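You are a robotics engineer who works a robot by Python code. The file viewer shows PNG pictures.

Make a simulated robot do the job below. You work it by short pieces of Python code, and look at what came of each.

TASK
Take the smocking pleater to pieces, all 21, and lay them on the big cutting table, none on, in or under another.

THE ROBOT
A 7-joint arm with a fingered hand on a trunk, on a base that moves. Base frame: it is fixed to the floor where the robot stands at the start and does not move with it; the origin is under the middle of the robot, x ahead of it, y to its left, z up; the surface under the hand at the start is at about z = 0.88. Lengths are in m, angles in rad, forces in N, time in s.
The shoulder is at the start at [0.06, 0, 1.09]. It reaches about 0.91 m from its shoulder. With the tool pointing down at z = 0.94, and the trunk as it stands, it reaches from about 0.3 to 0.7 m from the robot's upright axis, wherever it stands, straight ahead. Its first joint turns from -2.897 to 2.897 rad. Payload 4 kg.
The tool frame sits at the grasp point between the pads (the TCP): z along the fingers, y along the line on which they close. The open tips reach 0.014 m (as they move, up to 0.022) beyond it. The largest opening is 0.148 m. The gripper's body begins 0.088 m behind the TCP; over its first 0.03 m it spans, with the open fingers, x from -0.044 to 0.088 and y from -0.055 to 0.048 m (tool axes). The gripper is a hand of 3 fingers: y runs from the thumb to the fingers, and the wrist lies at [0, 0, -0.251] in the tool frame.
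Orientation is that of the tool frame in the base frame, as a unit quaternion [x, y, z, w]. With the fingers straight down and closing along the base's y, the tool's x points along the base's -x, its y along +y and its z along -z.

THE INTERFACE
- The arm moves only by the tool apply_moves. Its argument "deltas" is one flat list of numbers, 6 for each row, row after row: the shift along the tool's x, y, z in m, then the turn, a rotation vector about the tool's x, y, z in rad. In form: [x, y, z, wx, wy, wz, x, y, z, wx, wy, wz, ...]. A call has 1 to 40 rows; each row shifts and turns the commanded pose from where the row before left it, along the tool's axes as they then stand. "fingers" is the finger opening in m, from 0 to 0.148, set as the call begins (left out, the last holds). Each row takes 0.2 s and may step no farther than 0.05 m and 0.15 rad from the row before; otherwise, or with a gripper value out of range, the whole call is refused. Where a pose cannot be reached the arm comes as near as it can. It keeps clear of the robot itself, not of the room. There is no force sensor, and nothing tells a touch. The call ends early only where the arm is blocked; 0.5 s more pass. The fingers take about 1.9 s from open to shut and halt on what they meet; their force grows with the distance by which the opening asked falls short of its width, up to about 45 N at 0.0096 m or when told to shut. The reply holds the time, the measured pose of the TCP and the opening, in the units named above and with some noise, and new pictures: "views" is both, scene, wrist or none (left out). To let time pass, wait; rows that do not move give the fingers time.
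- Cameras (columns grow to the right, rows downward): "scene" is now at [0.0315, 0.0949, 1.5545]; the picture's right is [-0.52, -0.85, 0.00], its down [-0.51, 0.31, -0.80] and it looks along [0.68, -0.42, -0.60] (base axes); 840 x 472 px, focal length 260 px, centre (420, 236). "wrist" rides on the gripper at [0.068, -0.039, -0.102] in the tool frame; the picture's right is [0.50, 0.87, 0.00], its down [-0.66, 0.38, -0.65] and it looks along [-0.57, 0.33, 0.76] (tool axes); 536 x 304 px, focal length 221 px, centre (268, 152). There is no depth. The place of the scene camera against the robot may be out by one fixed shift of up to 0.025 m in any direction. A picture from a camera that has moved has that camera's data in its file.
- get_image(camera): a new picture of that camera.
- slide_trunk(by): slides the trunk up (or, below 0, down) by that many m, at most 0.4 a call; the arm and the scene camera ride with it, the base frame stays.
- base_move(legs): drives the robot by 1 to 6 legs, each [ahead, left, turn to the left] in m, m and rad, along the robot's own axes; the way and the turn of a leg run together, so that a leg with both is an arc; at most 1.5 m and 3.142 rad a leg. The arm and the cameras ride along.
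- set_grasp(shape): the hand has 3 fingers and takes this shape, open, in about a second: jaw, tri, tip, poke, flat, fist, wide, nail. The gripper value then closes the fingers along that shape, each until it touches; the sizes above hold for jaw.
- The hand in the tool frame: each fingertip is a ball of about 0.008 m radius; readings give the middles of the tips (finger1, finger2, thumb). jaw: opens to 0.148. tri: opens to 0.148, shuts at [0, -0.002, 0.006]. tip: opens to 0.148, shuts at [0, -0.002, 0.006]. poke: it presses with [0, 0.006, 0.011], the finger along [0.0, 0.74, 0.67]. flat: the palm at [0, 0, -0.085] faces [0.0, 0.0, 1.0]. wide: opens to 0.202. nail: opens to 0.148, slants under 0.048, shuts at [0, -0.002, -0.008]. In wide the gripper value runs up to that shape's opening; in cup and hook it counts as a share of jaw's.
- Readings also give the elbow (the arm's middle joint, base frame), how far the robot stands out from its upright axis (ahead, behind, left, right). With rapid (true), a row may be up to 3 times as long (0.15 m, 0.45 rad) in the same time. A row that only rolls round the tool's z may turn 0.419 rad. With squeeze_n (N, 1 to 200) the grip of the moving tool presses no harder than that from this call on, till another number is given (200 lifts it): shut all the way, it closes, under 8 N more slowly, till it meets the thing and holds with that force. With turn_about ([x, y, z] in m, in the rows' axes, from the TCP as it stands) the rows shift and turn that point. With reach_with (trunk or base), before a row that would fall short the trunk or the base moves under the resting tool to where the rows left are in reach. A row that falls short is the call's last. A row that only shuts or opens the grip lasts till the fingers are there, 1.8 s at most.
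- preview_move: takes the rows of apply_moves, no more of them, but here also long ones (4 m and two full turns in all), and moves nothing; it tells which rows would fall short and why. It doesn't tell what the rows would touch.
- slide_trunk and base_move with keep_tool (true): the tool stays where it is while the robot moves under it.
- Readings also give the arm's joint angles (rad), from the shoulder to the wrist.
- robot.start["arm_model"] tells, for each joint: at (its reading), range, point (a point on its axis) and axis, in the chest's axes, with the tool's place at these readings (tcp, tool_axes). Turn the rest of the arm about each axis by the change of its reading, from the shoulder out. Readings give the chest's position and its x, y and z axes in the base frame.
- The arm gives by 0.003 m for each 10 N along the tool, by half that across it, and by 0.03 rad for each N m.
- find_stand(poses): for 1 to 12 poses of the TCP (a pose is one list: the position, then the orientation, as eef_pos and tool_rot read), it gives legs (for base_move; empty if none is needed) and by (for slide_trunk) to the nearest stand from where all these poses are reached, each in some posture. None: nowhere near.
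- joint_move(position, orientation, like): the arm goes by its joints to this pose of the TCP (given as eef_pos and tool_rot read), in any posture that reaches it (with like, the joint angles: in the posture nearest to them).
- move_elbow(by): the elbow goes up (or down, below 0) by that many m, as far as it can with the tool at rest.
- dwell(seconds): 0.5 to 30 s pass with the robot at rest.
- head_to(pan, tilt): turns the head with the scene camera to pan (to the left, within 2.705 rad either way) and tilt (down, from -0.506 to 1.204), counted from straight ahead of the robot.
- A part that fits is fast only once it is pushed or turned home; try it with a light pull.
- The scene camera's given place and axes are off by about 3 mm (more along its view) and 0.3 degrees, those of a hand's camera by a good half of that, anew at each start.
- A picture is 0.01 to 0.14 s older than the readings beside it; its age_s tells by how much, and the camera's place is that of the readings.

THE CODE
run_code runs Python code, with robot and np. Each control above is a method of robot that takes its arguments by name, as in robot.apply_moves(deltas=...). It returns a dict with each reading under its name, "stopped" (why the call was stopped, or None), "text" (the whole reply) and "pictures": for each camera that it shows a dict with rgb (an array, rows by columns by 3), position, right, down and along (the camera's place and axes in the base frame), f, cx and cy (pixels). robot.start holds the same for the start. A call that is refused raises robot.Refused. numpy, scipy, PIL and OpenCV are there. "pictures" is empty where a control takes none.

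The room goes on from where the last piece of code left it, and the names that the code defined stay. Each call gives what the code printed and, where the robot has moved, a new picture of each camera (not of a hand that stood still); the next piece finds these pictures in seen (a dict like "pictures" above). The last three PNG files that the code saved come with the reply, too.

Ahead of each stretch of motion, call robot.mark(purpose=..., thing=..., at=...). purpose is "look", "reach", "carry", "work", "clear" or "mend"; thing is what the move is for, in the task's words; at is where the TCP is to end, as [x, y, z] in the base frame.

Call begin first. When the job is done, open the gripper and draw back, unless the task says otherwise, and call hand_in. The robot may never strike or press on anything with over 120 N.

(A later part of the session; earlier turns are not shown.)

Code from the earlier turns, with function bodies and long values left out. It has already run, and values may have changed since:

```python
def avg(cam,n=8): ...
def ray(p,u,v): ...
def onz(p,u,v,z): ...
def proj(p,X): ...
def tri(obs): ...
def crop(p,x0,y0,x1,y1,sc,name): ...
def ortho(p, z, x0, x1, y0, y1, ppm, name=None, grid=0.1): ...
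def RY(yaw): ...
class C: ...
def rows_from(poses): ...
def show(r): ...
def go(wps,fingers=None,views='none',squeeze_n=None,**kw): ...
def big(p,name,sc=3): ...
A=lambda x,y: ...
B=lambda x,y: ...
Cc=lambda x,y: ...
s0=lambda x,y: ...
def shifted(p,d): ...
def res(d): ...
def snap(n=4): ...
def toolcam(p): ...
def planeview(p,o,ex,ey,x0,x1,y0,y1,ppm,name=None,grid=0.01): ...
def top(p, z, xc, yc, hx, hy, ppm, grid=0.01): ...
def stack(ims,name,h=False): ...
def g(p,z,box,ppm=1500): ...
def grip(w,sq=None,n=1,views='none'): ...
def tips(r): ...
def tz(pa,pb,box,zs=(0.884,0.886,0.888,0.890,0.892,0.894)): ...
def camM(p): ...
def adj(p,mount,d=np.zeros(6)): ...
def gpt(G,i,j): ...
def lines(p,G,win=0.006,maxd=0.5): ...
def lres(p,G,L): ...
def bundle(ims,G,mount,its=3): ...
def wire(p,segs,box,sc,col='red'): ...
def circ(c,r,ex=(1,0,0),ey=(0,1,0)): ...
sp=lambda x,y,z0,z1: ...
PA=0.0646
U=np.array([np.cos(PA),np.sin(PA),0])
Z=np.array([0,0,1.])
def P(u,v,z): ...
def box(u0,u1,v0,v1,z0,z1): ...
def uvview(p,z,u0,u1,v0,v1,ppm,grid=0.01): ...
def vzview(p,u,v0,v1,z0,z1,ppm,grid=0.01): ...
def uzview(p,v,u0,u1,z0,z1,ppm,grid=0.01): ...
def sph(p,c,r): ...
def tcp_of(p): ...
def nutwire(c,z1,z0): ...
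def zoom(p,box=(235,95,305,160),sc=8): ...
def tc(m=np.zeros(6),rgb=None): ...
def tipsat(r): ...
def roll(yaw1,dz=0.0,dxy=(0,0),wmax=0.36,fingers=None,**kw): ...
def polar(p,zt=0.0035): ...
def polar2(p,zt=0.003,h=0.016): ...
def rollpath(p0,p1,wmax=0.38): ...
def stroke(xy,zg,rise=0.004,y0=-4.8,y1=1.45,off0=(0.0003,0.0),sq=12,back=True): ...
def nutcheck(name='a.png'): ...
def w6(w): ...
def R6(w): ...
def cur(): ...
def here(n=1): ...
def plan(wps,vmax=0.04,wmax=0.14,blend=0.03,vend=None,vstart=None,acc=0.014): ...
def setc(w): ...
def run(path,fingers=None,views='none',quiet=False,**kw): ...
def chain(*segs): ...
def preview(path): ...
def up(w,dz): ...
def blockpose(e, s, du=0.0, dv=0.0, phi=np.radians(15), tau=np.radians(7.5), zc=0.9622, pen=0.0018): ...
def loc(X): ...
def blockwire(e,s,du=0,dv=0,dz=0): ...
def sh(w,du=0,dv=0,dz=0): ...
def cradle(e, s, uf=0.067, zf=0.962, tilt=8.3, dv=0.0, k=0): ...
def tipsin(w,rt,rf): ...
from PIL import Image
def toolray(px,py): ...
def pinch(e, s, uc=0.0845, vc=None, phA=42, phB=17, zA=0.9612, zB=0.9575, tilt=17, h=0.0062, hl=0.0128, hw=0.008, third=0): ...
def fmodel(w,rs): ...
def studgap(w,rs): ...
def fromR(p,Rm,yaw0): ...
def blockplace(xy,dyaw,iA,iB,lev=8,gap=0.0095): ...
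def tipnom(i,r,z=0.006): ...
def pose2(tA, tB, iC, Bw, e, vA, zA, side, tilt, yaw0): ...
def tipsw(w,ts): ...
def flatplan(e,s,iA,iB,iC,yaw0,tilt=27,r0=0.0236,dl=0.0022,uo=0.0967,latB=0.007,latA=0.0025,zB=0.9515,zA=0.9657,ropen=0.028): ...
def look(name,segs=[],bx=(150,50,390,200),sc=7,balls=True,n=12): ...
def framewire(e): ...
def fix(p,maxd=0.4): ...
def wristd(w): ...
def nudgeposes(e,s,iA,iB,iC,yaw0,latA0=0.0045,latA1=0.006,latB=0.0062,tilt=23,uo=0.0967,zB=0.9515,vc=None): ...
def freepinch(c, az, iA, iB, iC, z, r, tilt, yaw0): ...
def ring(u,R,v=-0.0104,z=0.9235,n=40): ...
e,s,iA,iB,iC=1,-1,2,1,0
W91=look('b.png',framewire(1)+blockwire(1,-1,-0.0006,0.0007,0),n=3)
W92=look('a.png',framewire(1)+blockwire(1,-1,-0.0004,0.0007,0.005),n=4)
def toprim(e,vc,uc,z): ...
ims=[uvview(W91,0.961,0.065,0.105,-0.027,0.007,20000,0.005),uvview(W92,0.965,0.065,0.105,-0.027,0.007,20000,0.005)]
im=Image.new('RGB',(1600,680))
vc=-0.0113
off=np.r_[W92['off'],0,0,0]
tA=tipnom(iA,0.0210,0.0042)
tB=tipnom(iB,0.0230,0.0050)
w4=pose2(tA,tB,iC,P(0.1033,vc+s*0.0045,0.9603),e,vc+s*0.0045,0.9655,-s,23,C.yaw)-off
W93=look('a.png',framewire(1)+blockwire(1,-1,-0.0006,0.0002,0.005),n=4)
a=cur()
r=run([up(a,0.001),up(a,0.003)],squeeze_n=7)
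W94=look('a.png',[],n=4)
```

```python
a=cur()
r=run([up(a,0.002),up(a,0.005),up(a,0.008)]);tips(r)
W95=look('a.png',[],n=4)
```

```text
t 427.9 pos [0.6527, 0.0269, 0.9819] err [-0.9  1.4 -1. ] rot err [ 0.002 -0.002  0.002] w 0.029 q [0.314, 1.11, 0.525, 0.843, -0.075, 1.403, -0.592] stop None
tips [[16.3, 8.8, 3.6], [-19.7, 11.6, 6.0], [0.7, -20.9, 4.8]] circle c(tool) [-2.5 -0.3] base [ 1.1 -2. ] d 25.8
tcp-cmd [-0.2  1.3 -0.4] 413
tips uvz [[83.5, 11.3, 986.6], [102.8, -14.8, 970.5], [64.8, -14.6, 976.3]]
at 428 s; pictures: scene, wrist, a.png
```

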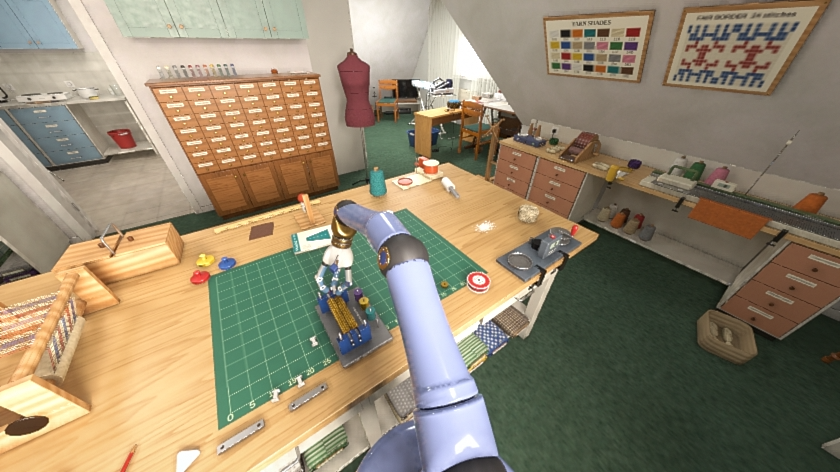

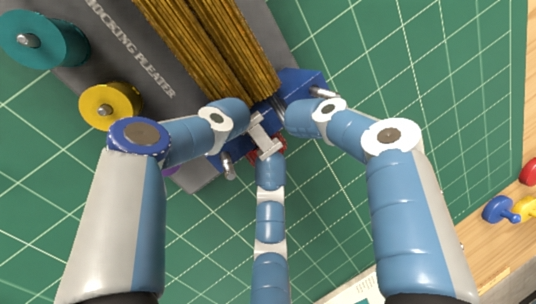

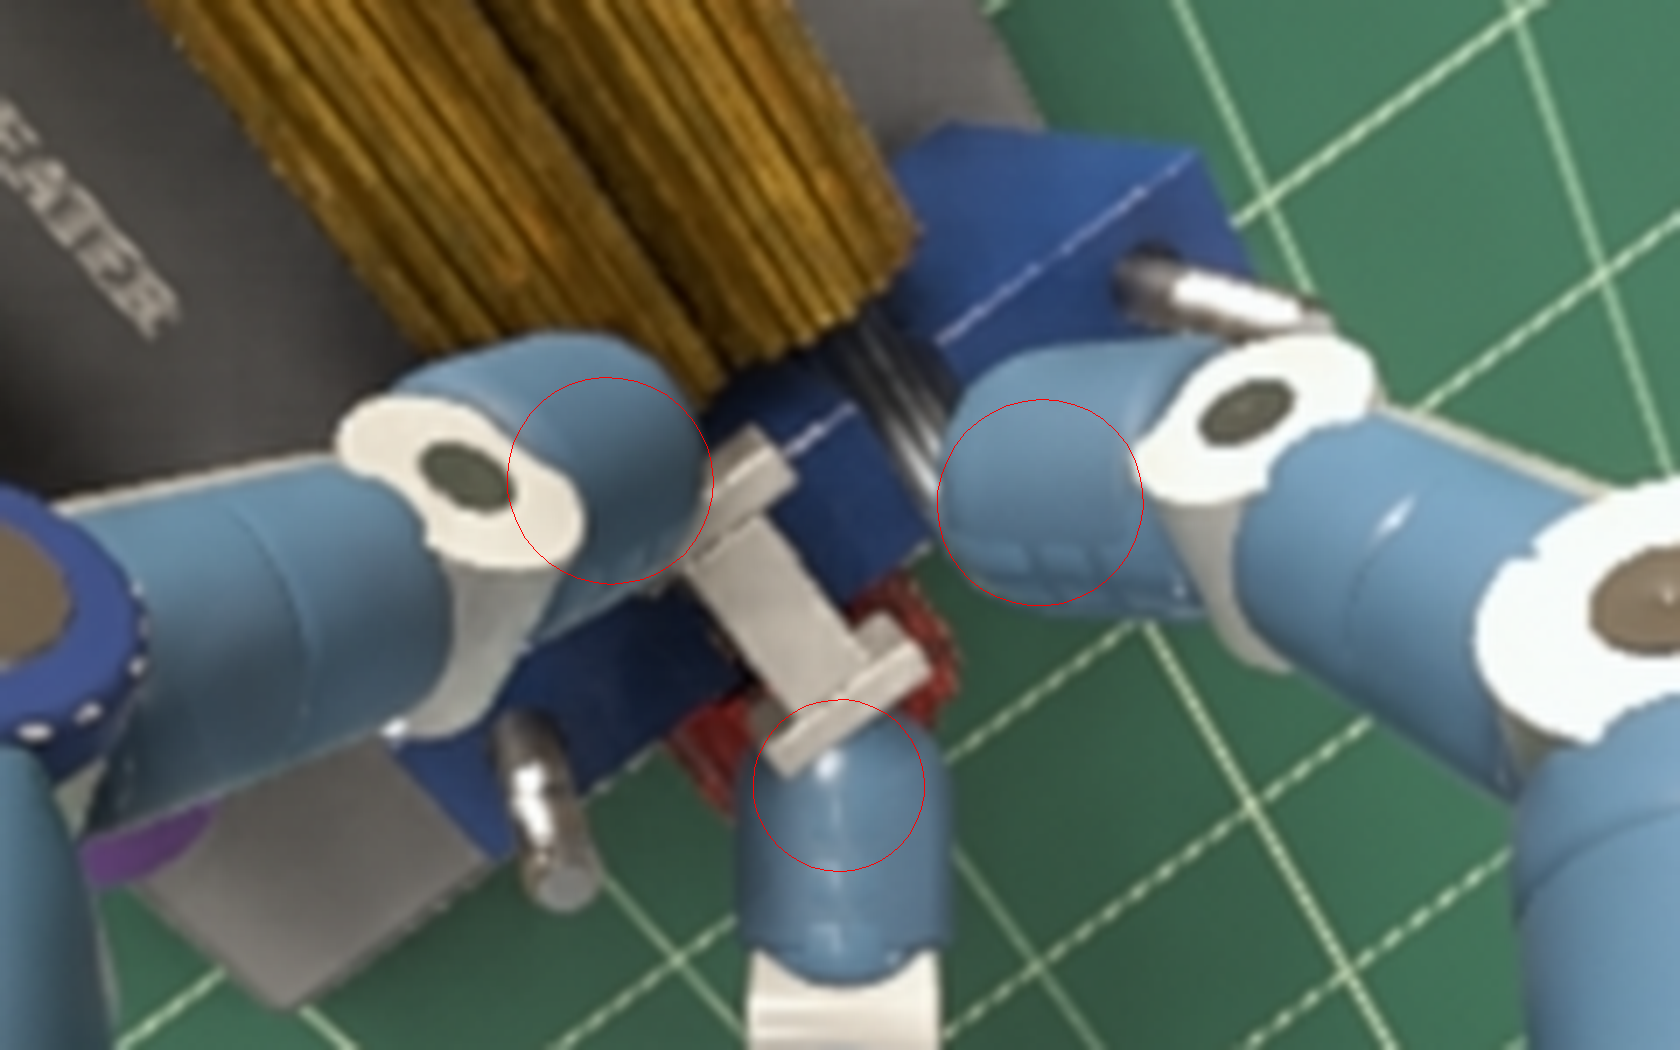

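```python
wd=blockplace((0.470,0.305),0.0,iA,iB,lev=5.5,gap=0.0098)
a=cur()
m1=a+(wd-a)*0.35;m1[2]=a[2]+0.04
path=plan([up(a,0.042),m1,up(wd,0.04),wd],blend=[0.012,0.06,0.03],vend=0.004,vstart=0.008,vmax=0.035,acc=0.011)
preview(path)
robot.mark(purpose='carry',thing='far right bearing block',at=wd[:3].tolist())
r=run(path);tips(r)
W96=look('a.png',[],n=4,bx=(100,20,440,280),sc=4)
```

```text
tip heights [23.9  9.8 11.9]
every row is in reach
fingertips at the last pose, as now bent (base frame): [[0.466, 0.332, 0.903], [0.488, 0.308, 0.89], [0.45, 0.304, 0.891]]
t 431.4 pos [0.4684, 0.3128, 0.8992] err [-0.4  0.3 -1.7] rot err [0.    0.006 0.002] w 0.0278 q [-0.059, 0.829, 0.559, 1.778, -0.044, 0.489, -0.134] stop None
tips [[16.3, 8.8, 3.6], [-19.7, 11.6, 6.0], [0.0, -19.9, 5.2]] circle c(tool) [-2.5  0.5] base [ 1.8 -1.6] d 25.0
tcp-cmd [-1.   1.2 -1.1] 140
tips uvz [[-83.6, 309.6, 903.8], [-62.9, 283.6, 889.6], [-100.0, 283.7, 891.5]]
at 431 s; pictures: scene, wrist, a.png
```

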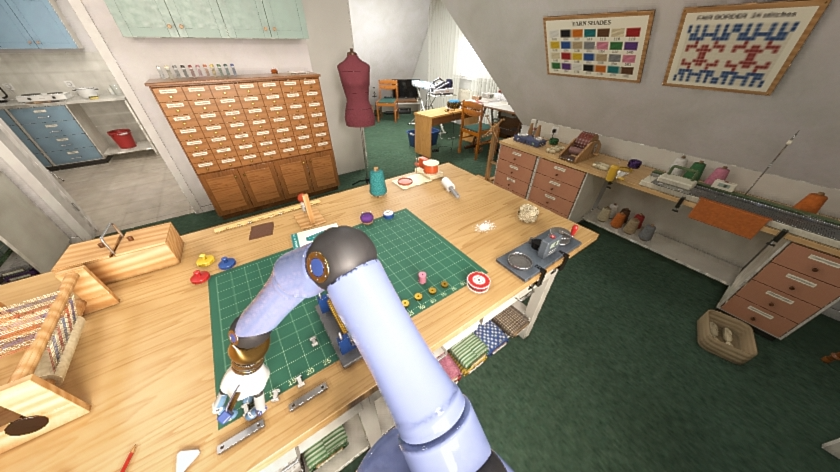

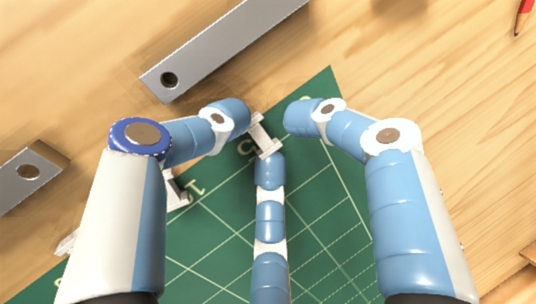

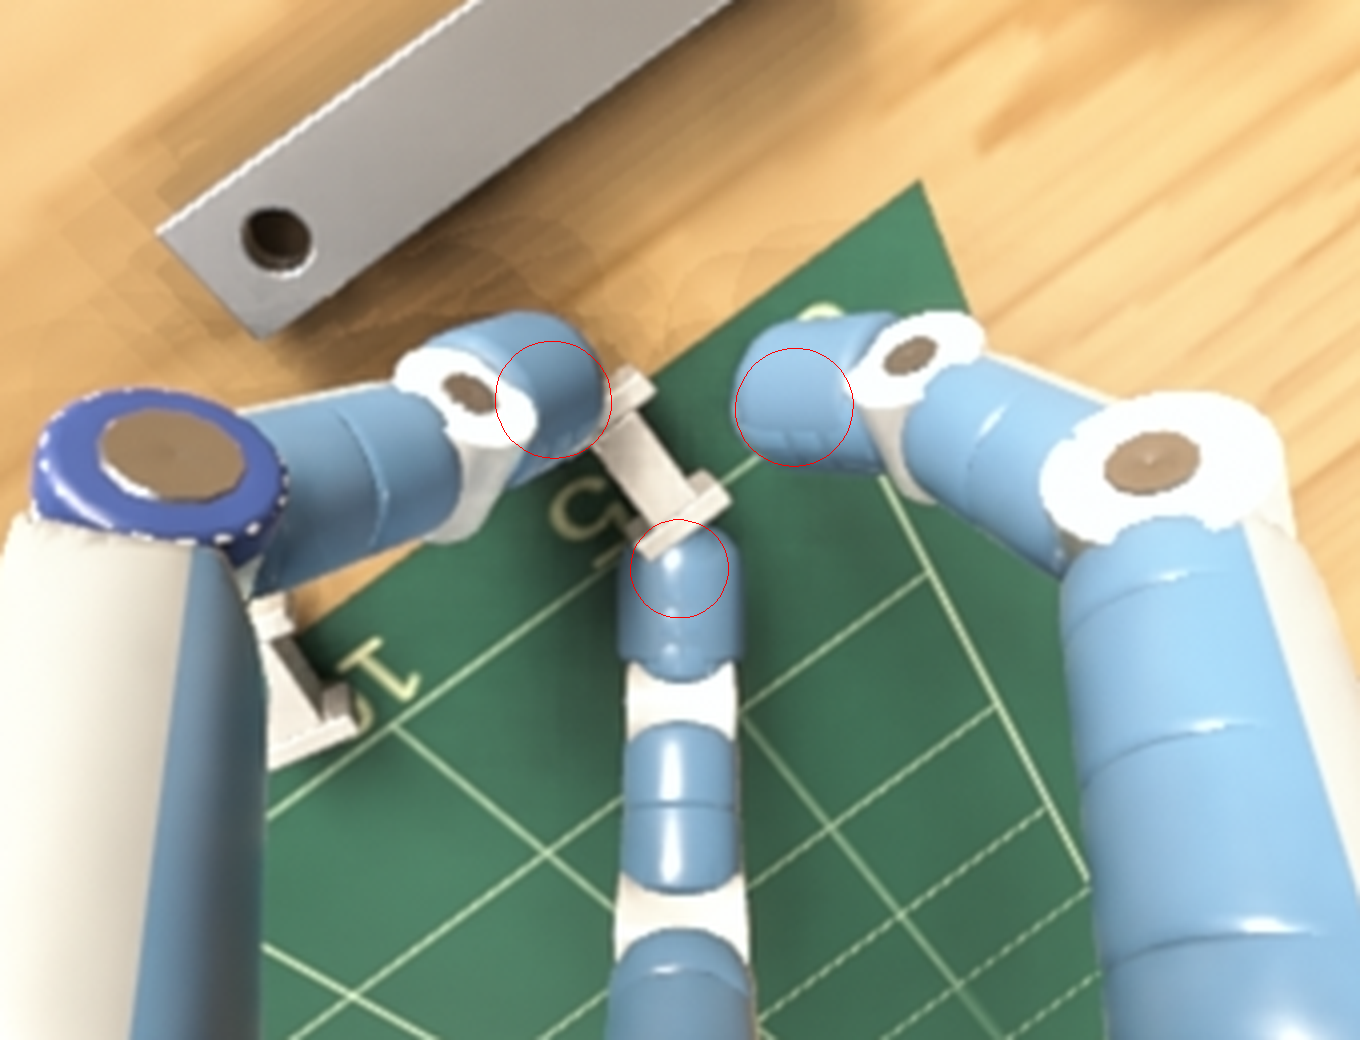

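```python
def rollpose(X,lean,r=0.0255,depth=0.001,az=PA):
    ax=np.array([np.cos(az),np.sin(az),0]);tv=-ax*np.radians(lean)
    w=np.r_[0,0,0,az,tv[:2]];Rm=R6(w)
    w[:3]=X+Rm.apply([0,r/4,-depth-0.006]);return w
def back(w,d): k=w.copy();k[:3]+=R6(w).apply([0,0,-d]);return k
wg=rollpose(P(0,0.0133,0.9467),44.5,depth=0.0014)
print(wg,tipsw(wg,[tipnom(i,0.027) for i in range(3)]),wristd(wg))
a=cur()
robot.mark(purpose='clear',thing='far right bearing block',at=up(a,0.03)[:3].tolist())
r=run(here(1),fingers=0.039);tips(r)
path=plan([up(a,0.05),back(wg,0.09),back(wg,0.018)],blend=[0.025,0.04],vend=0.006)
preview(path)
robot.mark(purpose='reach',thing='upper left roller',at=wg[:3].tolist())
r=run(path,squeeze_n=15);tips(r)
def rollwire(v,z,du=0,R=0.0113): return [ring(du+k,R,v,z) for k in(-0.0705,-0.022,0,0.022,0.0705)]+[ring(du+k,0.004,v,z) for k in(-0.0985,0.0985)]
W97=look('a.png',rollwire(0.0133,0.9467)+framewire(1)+framewire(-1),n=4,bx=(100,0,440,230),sc=5)
```

```text
[ 0.5677  0.0515  0.9475  0.0646 -0.7751 -0.0501] [[-23.4, 28.5, 933.8], [23.4, 28.5, 933.8], [-0.0, -0.4, 962.2]] 0.5463244002512456
t 432.6 pos [0.4682, 0.3128, 0.8994] err [-0.6  0.3 -1.5] rot err [0.    0.006 0.002] w 0.0389 q [-0.059, 0.829, 0.559, 1.778, -0.044, 0.489, -0.134] stop None
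tips [[20.9, 11.6, 3.6], [-22.5, 14.3, 4.4], [-0.2, -26.2, 5.3]] circle c(tool) [-1.6 -0.6] base [ 0.4 -1.6] d 35.3
every row is in reach
fingertips at the last pose, as now bent (base frame): [[0.546, 0.069, 0.948], [0.589, 0.073, 0.946], [0.568, 0.043, 0.974]]
t 436.4 pos [0.5671, 0.0642, 0.9604] err [0.2 0.1 0.1] rot err [-0.001 -0.001  0.001] w 0.0382 q [-0.328, 0.911, 0.194, 1.408, -0.88, 1.353, -0.723] stop None
tips [[22.9, 14.0, 5.0], [-23.8, 13.6, 5.8], [-0.2, -27.6, 5.4]] circle c(tool) [-0.3 -0.3] base [ 0.3 -0.2] d 38.6
tcp-cmd [-0.1  0.3  0.6] 203
tips uvz [[-23.0, 42.5, 947.5], [23.7, 41.6, 947.3], [0.0, 12.5, 976.4]]
at 436 s; pictures: scene, wrist, a.png
```

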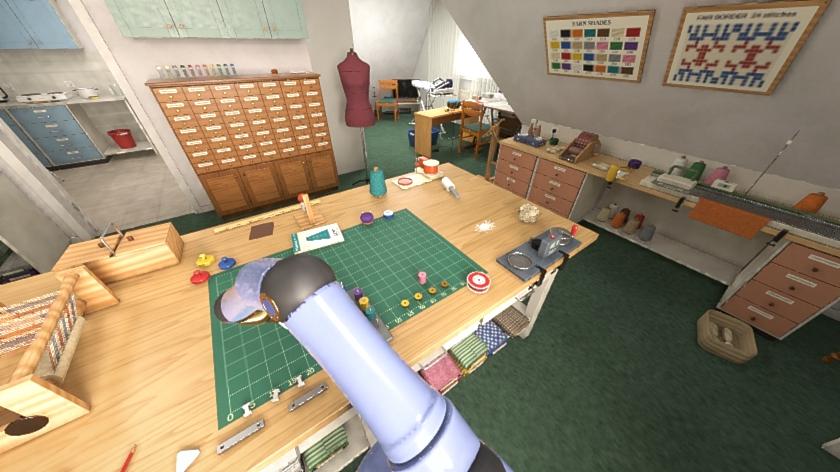

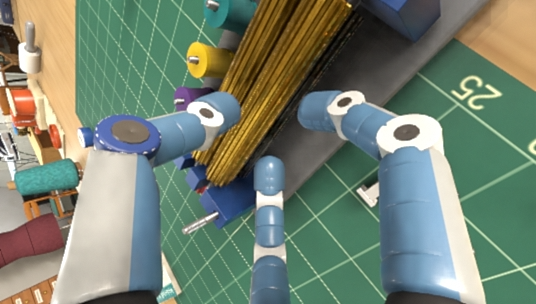

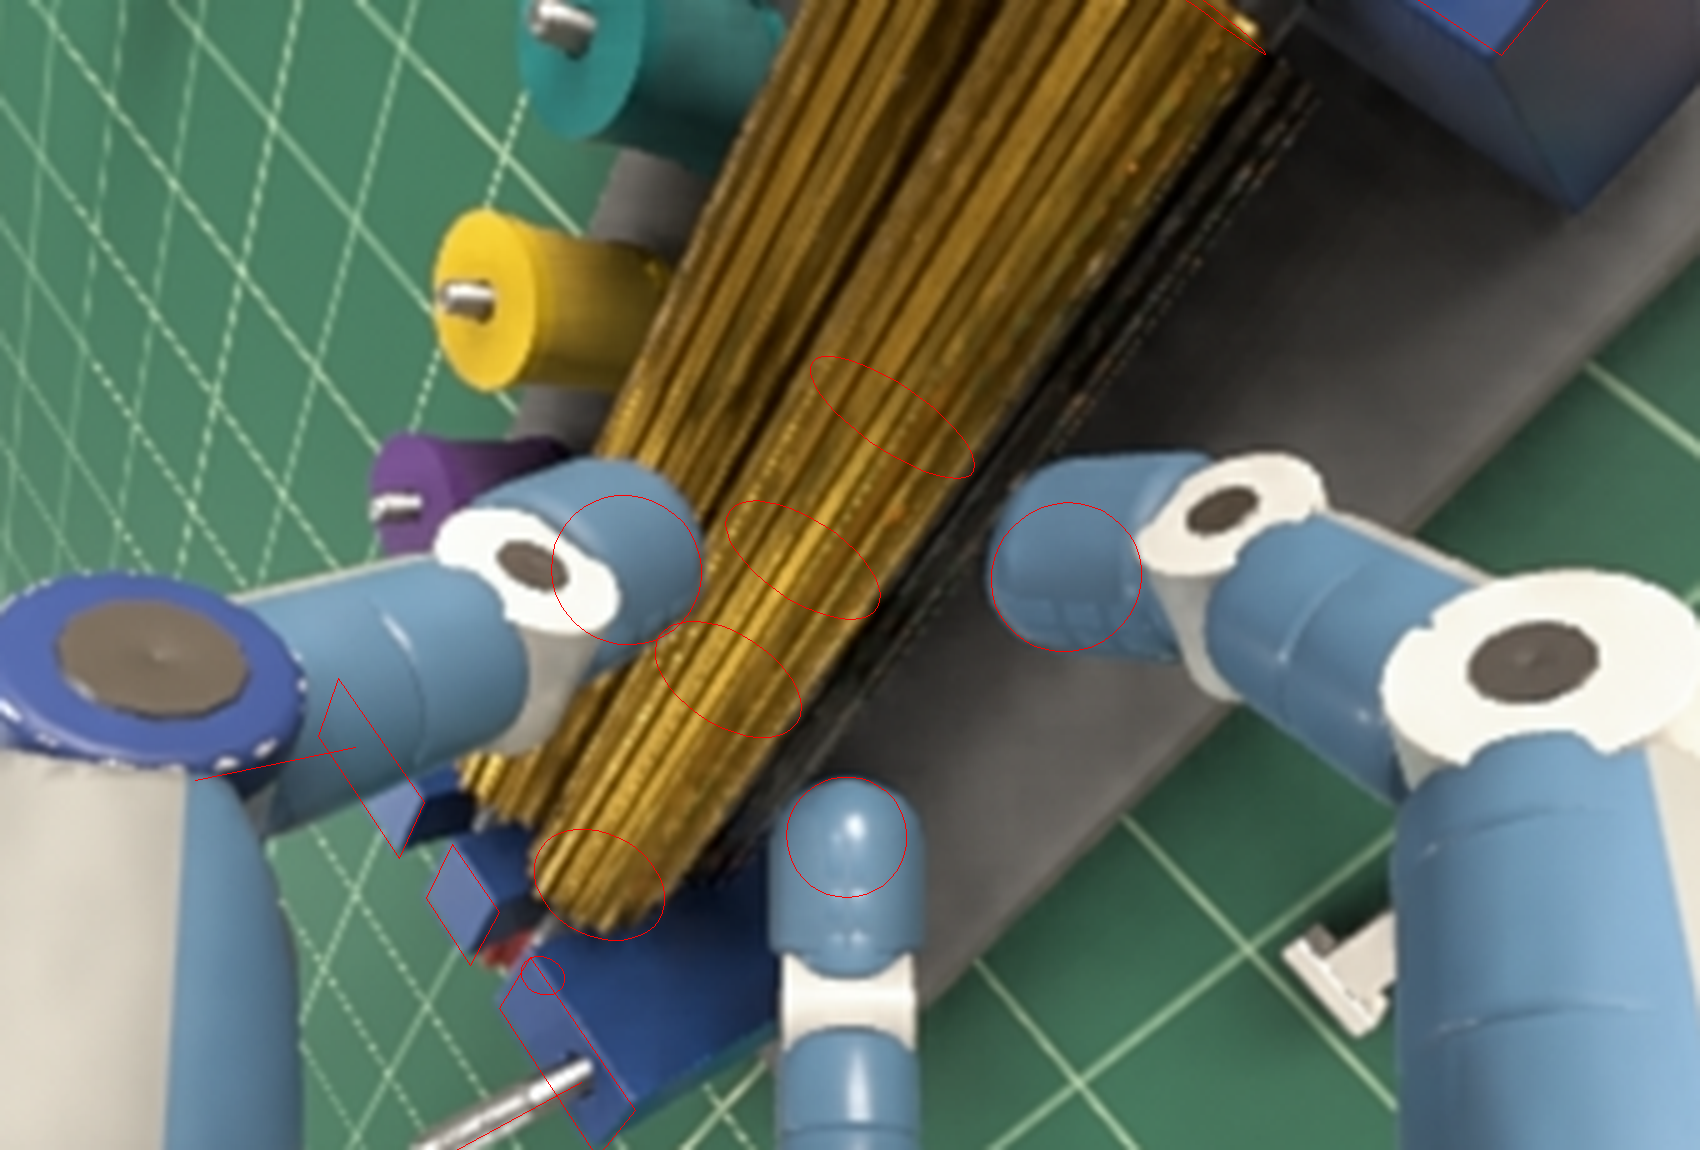

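```python
off=np.r_[W97['off']+U*0.0008,0,0,0]
wg2=back(wg,-0.0004)-off
r=run(plan([wg2],acc=0.006));tips(r)
r=run([wg2,back(wg2,-0.0006)],fingers=0.015,squeeze_n=15);tips(r)
W98=look('b.png',rollwire(0.0133,0.9467),n=3,bx=(100,0,440,230),sc=5)
a=cur()
robot.mark(purpose='carry',thing='upper left roller',at=[0.62,0.328,0.90])
r=run([up(a,0.002),up(a,0.005),up(a,0.009)]);tips(r)
W99=look('a.png',rollwire(0.0133,0.9467+0.008),n=3,bx=(100,0,440,230),sc=5)
```

```text
t 437.5 pos [0.5681, 0.0518, 0.9469] err [1.  1.  0.3] rot err [ 0.001 -0.005  0.002] w 0.0383 q [-0.312, 0.923, 0.183, 1.431, -0.892, 1.314, -0.71] stop None
tips [[22.9, 14.0, 5.0], [-23.8, 13.6, 5.8], [-0.2, -27.6, 5.4]] circle c(tool) [-0.3 -0.3] base [ 0.3 -0.2] d 38.6
t 438.6 pos [0.568, 0.053, 0.9469] err [0.9 2.6 0.7] rot err [-0.003 -0.004 -0.   ] w 0.0298 q [-0.312, 0.925, 0.182, 1.428, -0.894, 1.316, -0.71] stop None
tips [[7.0, 10.1, 0.9], [-6.6, 10.1, -0.6], [0.4, -22.3, 4.4]] circle c(tool) [ 0.2 -5.4] base [ 0.  -3.8] d 17.8
tcp-cmd [0.9 0.7 1.5] 179
tips uvz [[-6.7, 29.3, 940.0], [6.9, 30.3, 941.1], [-0.2, 3.7, 960.2]]
t 439.6 pos [0.5677, 0.0516, 0.951] err [ 0.6  1.2 -4.2] rot err [ 0.001 -0.001  0.001] w 0.0281 q [-0.29, 0.913, 0.213, 1.438, -0.909, 1.33, -0.709] stop None
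tips [[7.0, 10.5, 0.7], [-7.5, 10.8, 1.0], [-0.8, -21.3, 4.5]] circle c(tool) [-0.6 -4.5] base [ 0.8 -3.2] d 17.6
tcp-cmd [ 0.  -0.1 -2.6] 189
tips uvz [[-7.7, 29.0, 944.7], [6.8, 29.0, 944.3], [0.1, 3.6, 964.3]]
at 440 s; pictures: scene, wrist, b.png, a.png
```

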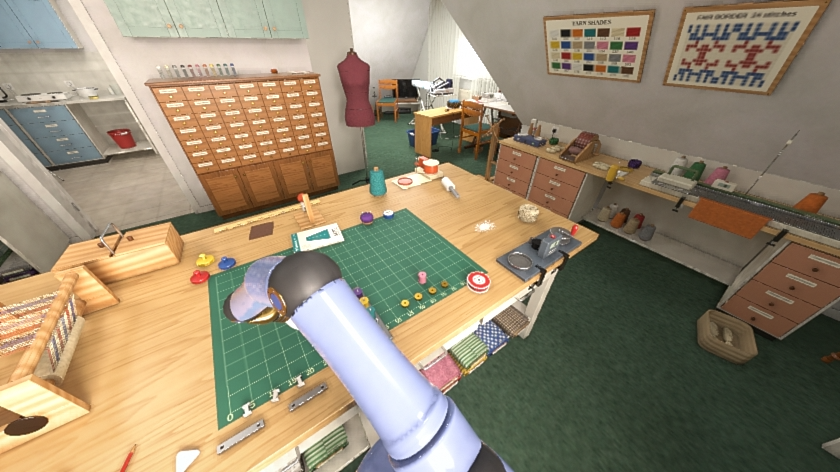

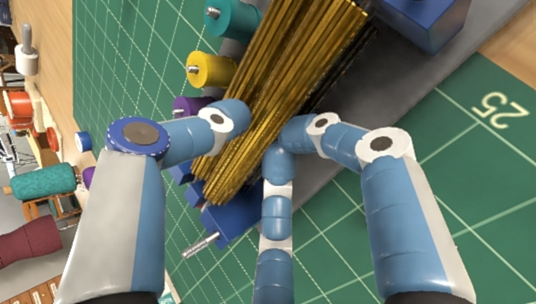

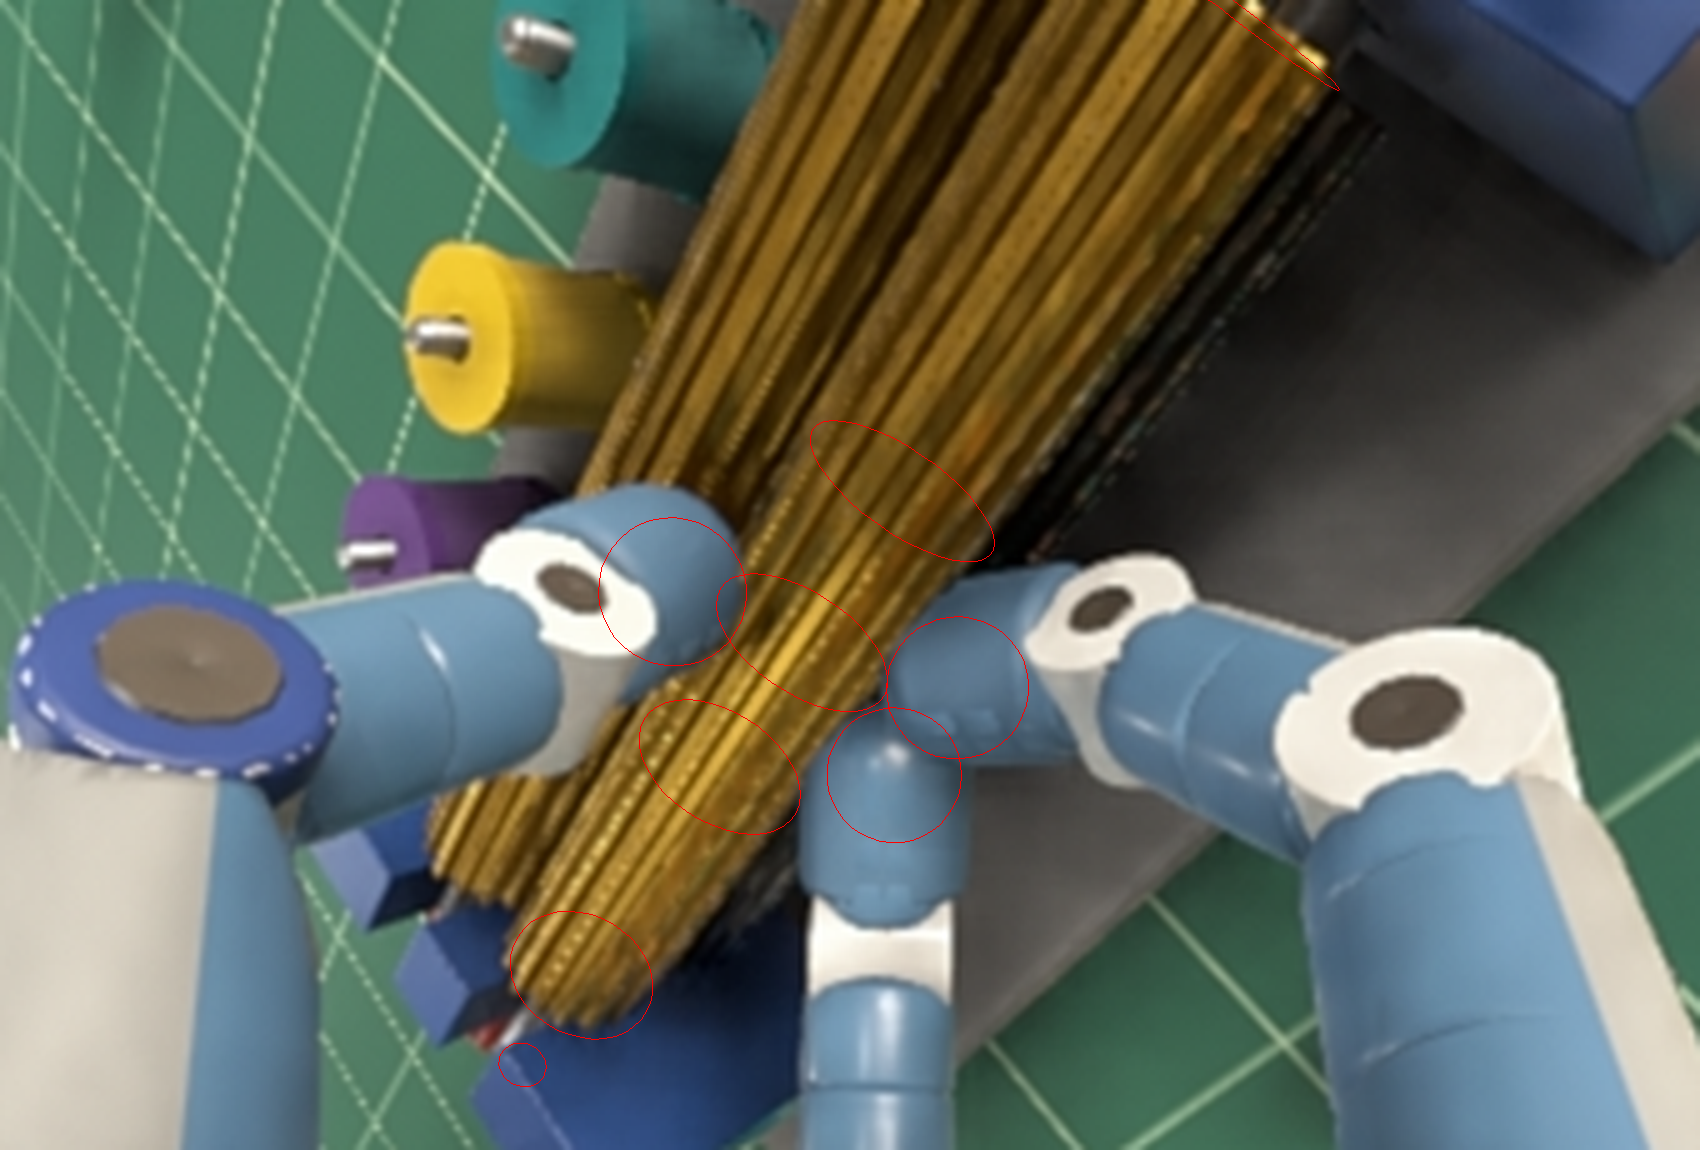

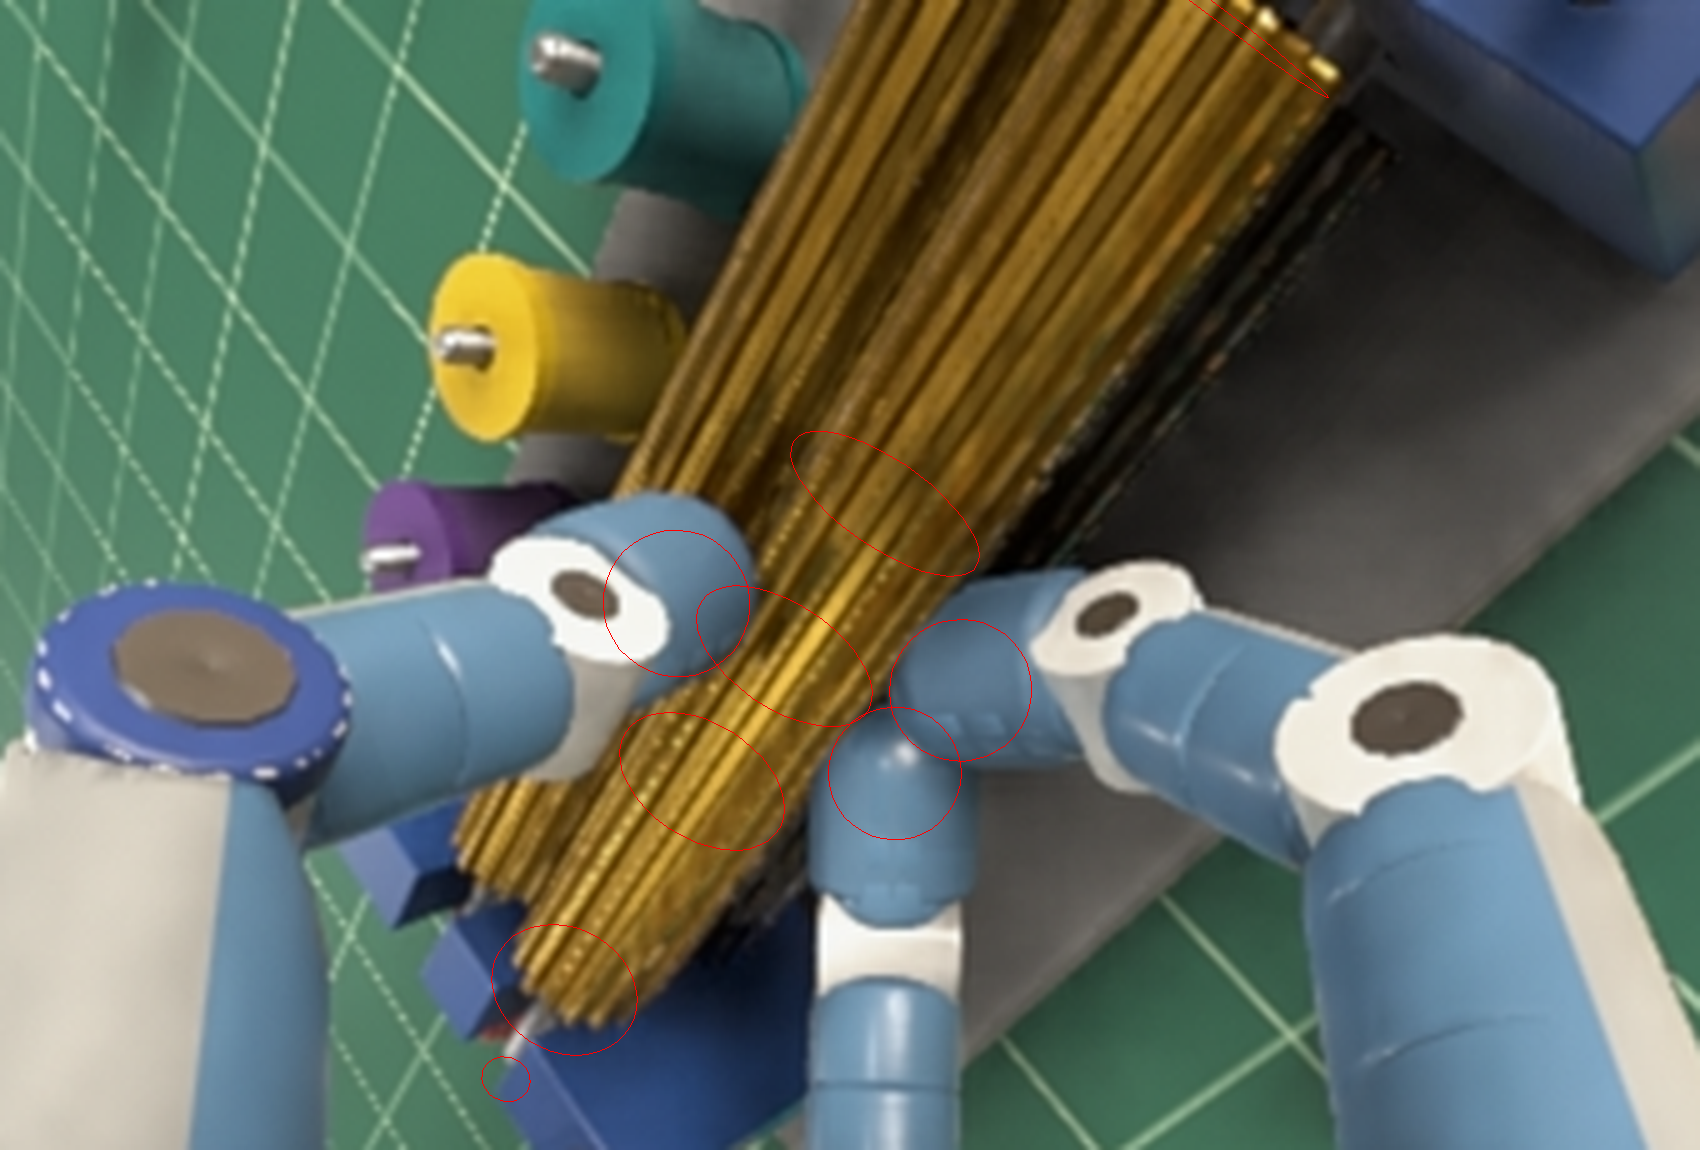

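```python
a=cur()
r=run([up(a,0.003),up(a,0.007),up(a,0.011),up(a,0.0145),up(a,0.017)]);tips(r)
W100=look('a.png',rollwire(0.0133,0.9467+0.021),n=3,bx=(100,0,440,230),sc=5)
```

```text
t 440.8 pos [0.5667, 0.0512, 0.9702] err [-0.4  0.8 -2. ] rot err [ 0.003 -0.002 -0.001] w 0.0274 q [-0.288, 0.878, 0.218, 1.438, -0.897, 1.354, -0.733] stop None
tips [[7.0, 10.5, 0.7], [-7.5, 10.8, 1.0], [-0.1, -19.2, 4.9]] circle c(tool) [-0.5 -3.4] base [ 0.7 -2.4] d 15.6
tcp-cmd [ 0.4  1.  -0.4] 195
tips uvz [[-7.3, 30.0, 964.0], [7.2, 30.0, 963.6], [-0.2, 5.8, 981.7]]
at 441 s; pictures: scene, wrist, a.png
```

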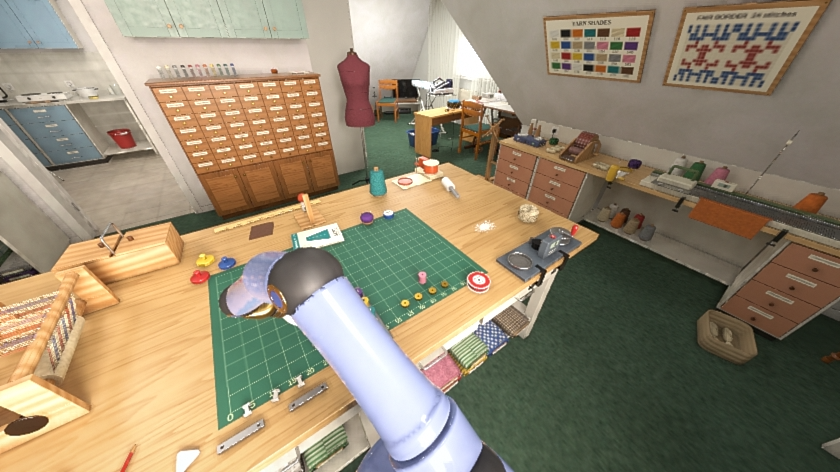

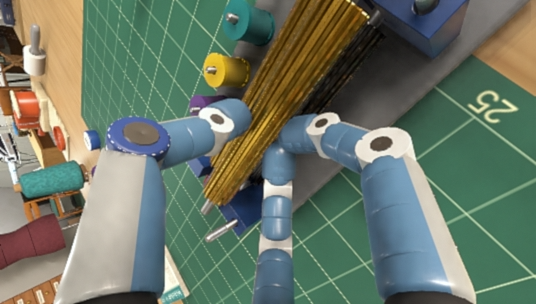

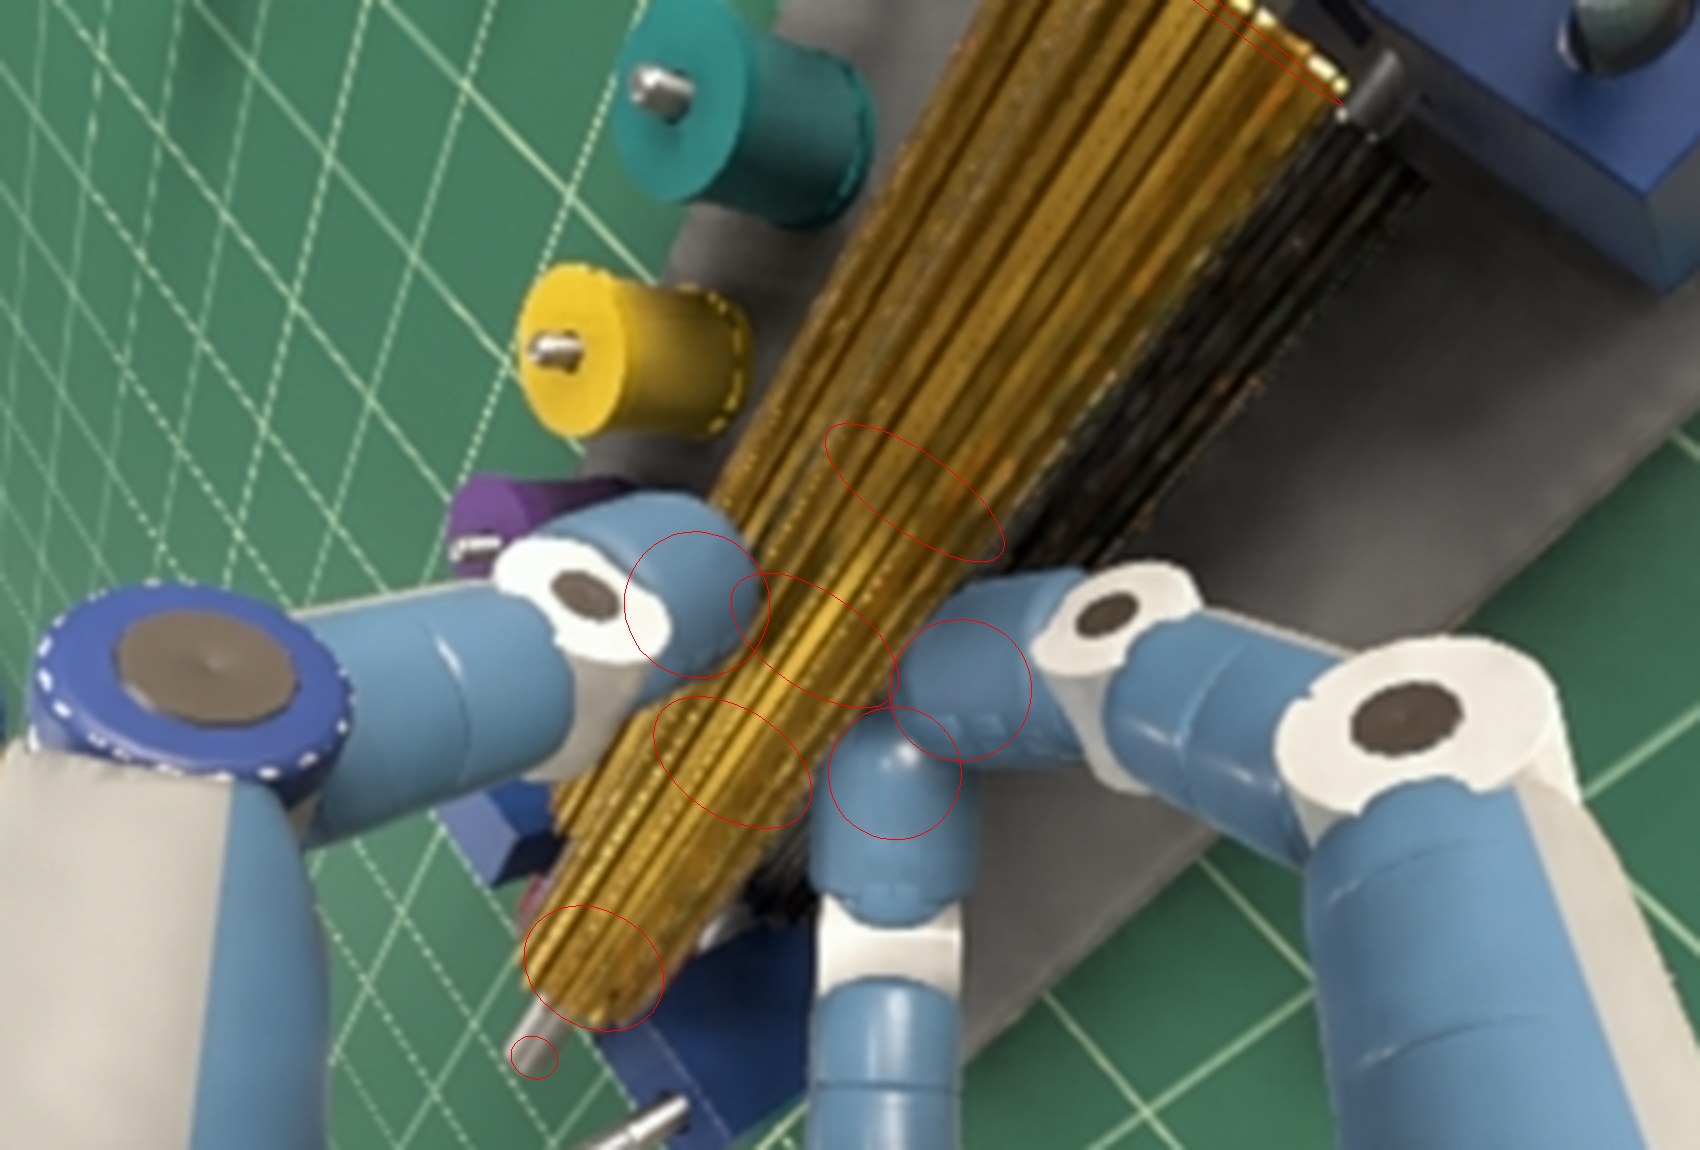

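```python
def placeroll(Xnow,off,target,lean,az=0.0):
    t=C.p+off;a_t=C.R.inv().apply(Xnow-t)
    ax=np.array([np.cos(az),np.sin(az),0]);tv=-ax*np.radians(lean)
    w=np.r_[0,0,0,az,tv[:2]];w[:3]=np.array(target)-R6(w).apply(a_t)-off;print('axis in tool',(a_t*1000).round(1));return w
wd=placeroll(P(-0.001,0.0133,0.9685),W100['off'],[0.615,0.178,0.8921],28)
a=cur();m=a+(wd-a)*0.55;m[2]=a[2]+0.03
path=plan([up(a,0.034),m,up(wd,0.035),wd],blend=[0.009,0.04,0.025],vend=0.003,vstart=0.006,vmax=0.025,acc=0.007)
preview(path)
robot.mark(purpose='carry',thing='upper left roller',at=wd[:3].tolist())
r=run(path);tips(r)
def rollwire2(c,az=0.0,R=0.0113):
    ax=np.array([np.cos(az),np.sin(az),0]);n=np.cross(Z,ax)
    return [[np.array(c)+ax*k+rr*(n*np.cos(t)+Z*np.sin(t)) for t in np.linspace(0,2*np.pi,40)] for k,rr in((-0.0705,R),(0,R),(0.0705,R),(-0.0985,0.004),(0.0985,0.004))]
W101=look('a.png',rollwire2([0.615,0.178,0.8923]),n=3,bx=(100,0,440,260),sc=4)
```

```text
axis in tool [ 0.7 -4.6  9.2]
every row is in reach
fingertips at the last pose, as now bent (base frame): [[0.608, 0.195, 0.891], [0.622, 0.196, 0.891], [0.615, 0.166, 0.902]]
t 443.6 pos [0.6143, 0.1857, 0.8974] err [-1.1  0.3 -1. ] rot err [-0.009  0.002 -0.   ] w 0.0268 q [-0.386, 1.234, 0.302, 0.822, -0.712, 1.44, -0.826] stop None
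tips [[7.0, 10.5, 0.7], [-7.5, 10.8, 1.0], [-0.1, -19.2, 4.9]] circle c(tool) [-0.5 -3.4] base [ 0.5 -3. ] d 15.6
tcp-cmd [-0.4  1.3 -0.4] 215
tips uvz [[49.5, 164.3, 892.4], [63.9, 163.4, 892.0], [54.7, 135.7, 902.8]]
at 444 s; pictures: scene, wrist, a.png
```

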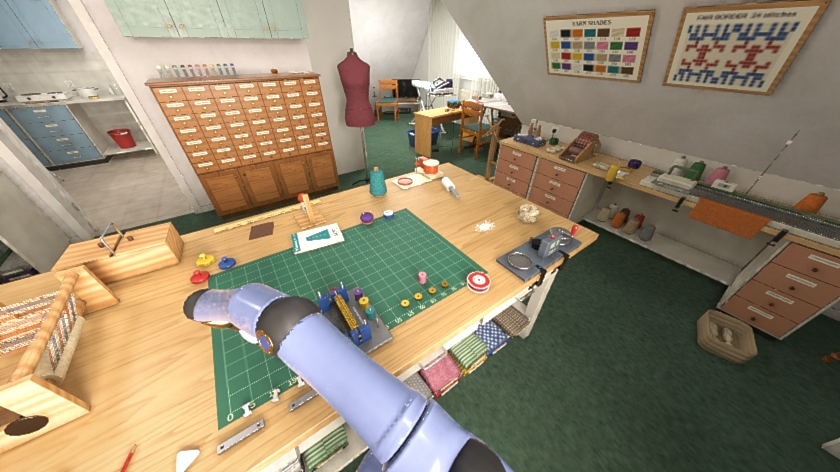

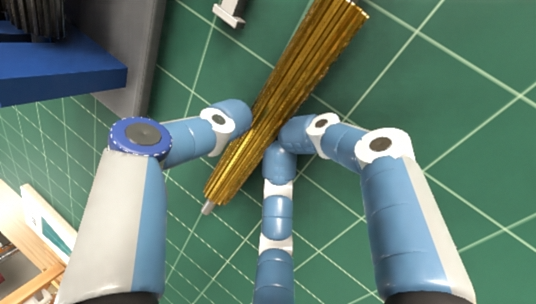

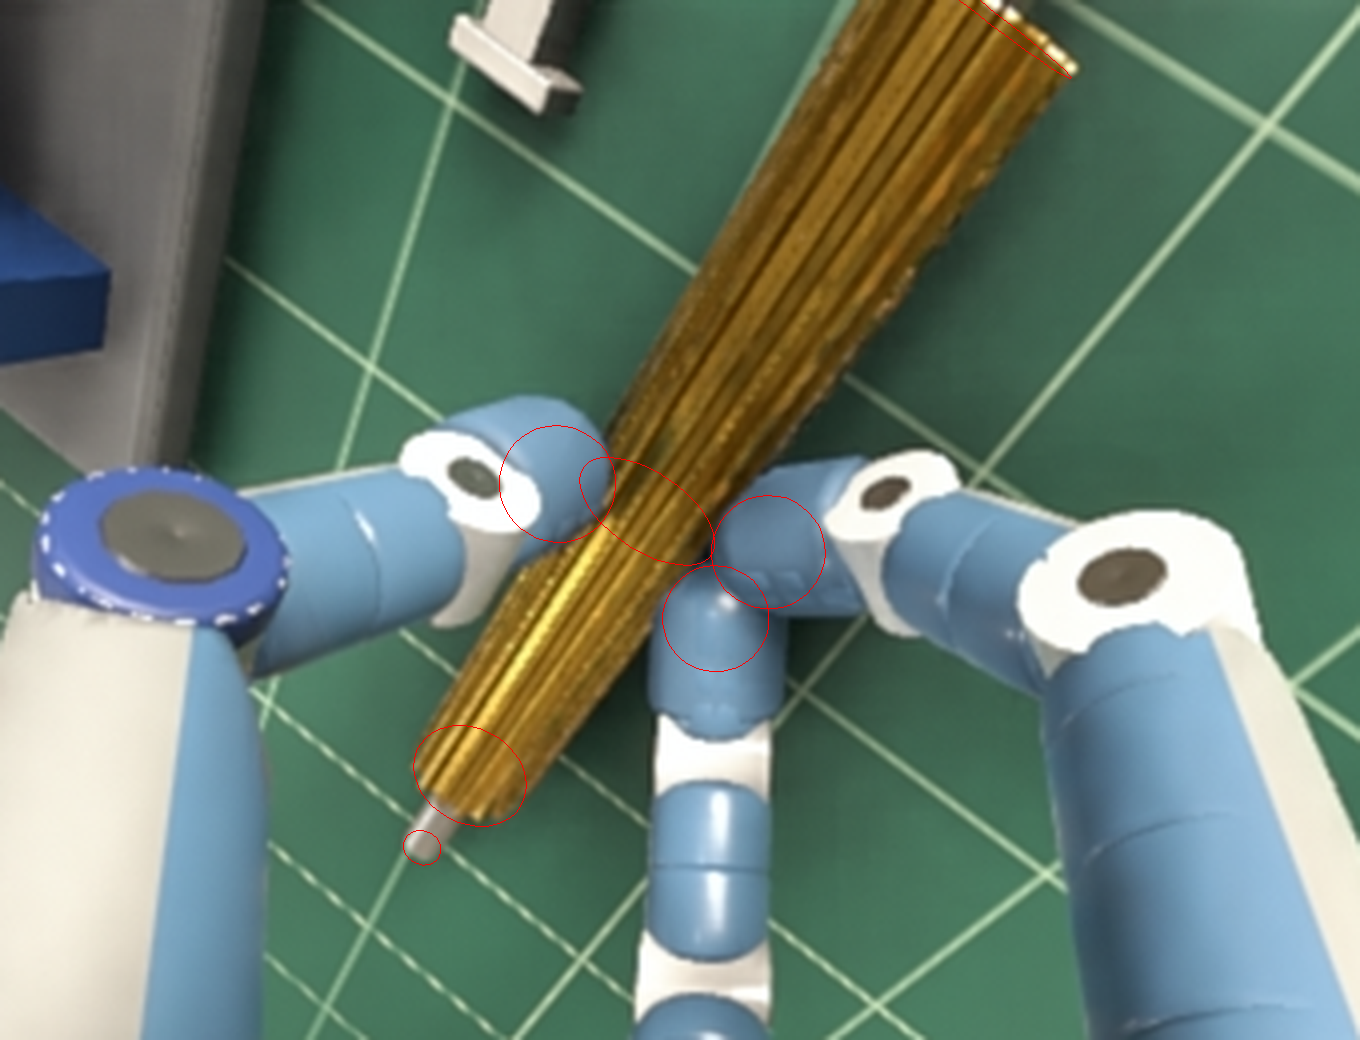

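```python
wd2=placeroll(np.array([0.615,0.178,0.8923]),W101['off'],[0.615,0.1765,0.8915],10)
r=run(plan([wd2],wmax=0.12))
robot.mark(purpose='clear',thing='upper left roller',at=up(wd2,0.04)[:3].tolist())
r=run(here(2),fingers=0.044);tips(r)
W102=look('a.png',rollwire2([0.615,0.1765,0.8923]),n=3,bx=(100,0,440,260),sc=4)
```

```text
axis in tool [-0.  -5.   9.1]
t 444.9 pos [0.6137, 0.1824, 0.8998] err [-1.7  0.7 -0.2] rot err [-0.006 -0.004  0.   ] w 0.0259 q [-0.173, 1.068, 0.426, 1.117, -0.595, 1.147, -0.878] stop None
t 446.2 pos [0.6141, 0.1826, 0.8998] err [-1.3  0.9 -0.2] rot err [-0.002 -0.004  0.   ] w 0.0448 q [-0.173, 1.072, 0.426, 1.115, -0.595, 1.147, -0.88] stop None
tips [[26.3, 15.7, 5.8], [-25.8, 15.4, 6.0], [-0.1, -29.4, 6.0]] circle c(tool) [0.3 0.6] base [-0.3  0.6] d 44.0
tcp-cmd [-0.7  1.1 -0.4] 281
tips uvz [[30.0, 167.2, 891.1], [82.0, 163.5, 891.0], [53.5, 121.1, 898.9]]
at 446 s; pictures: scene, wrist, a.png
```

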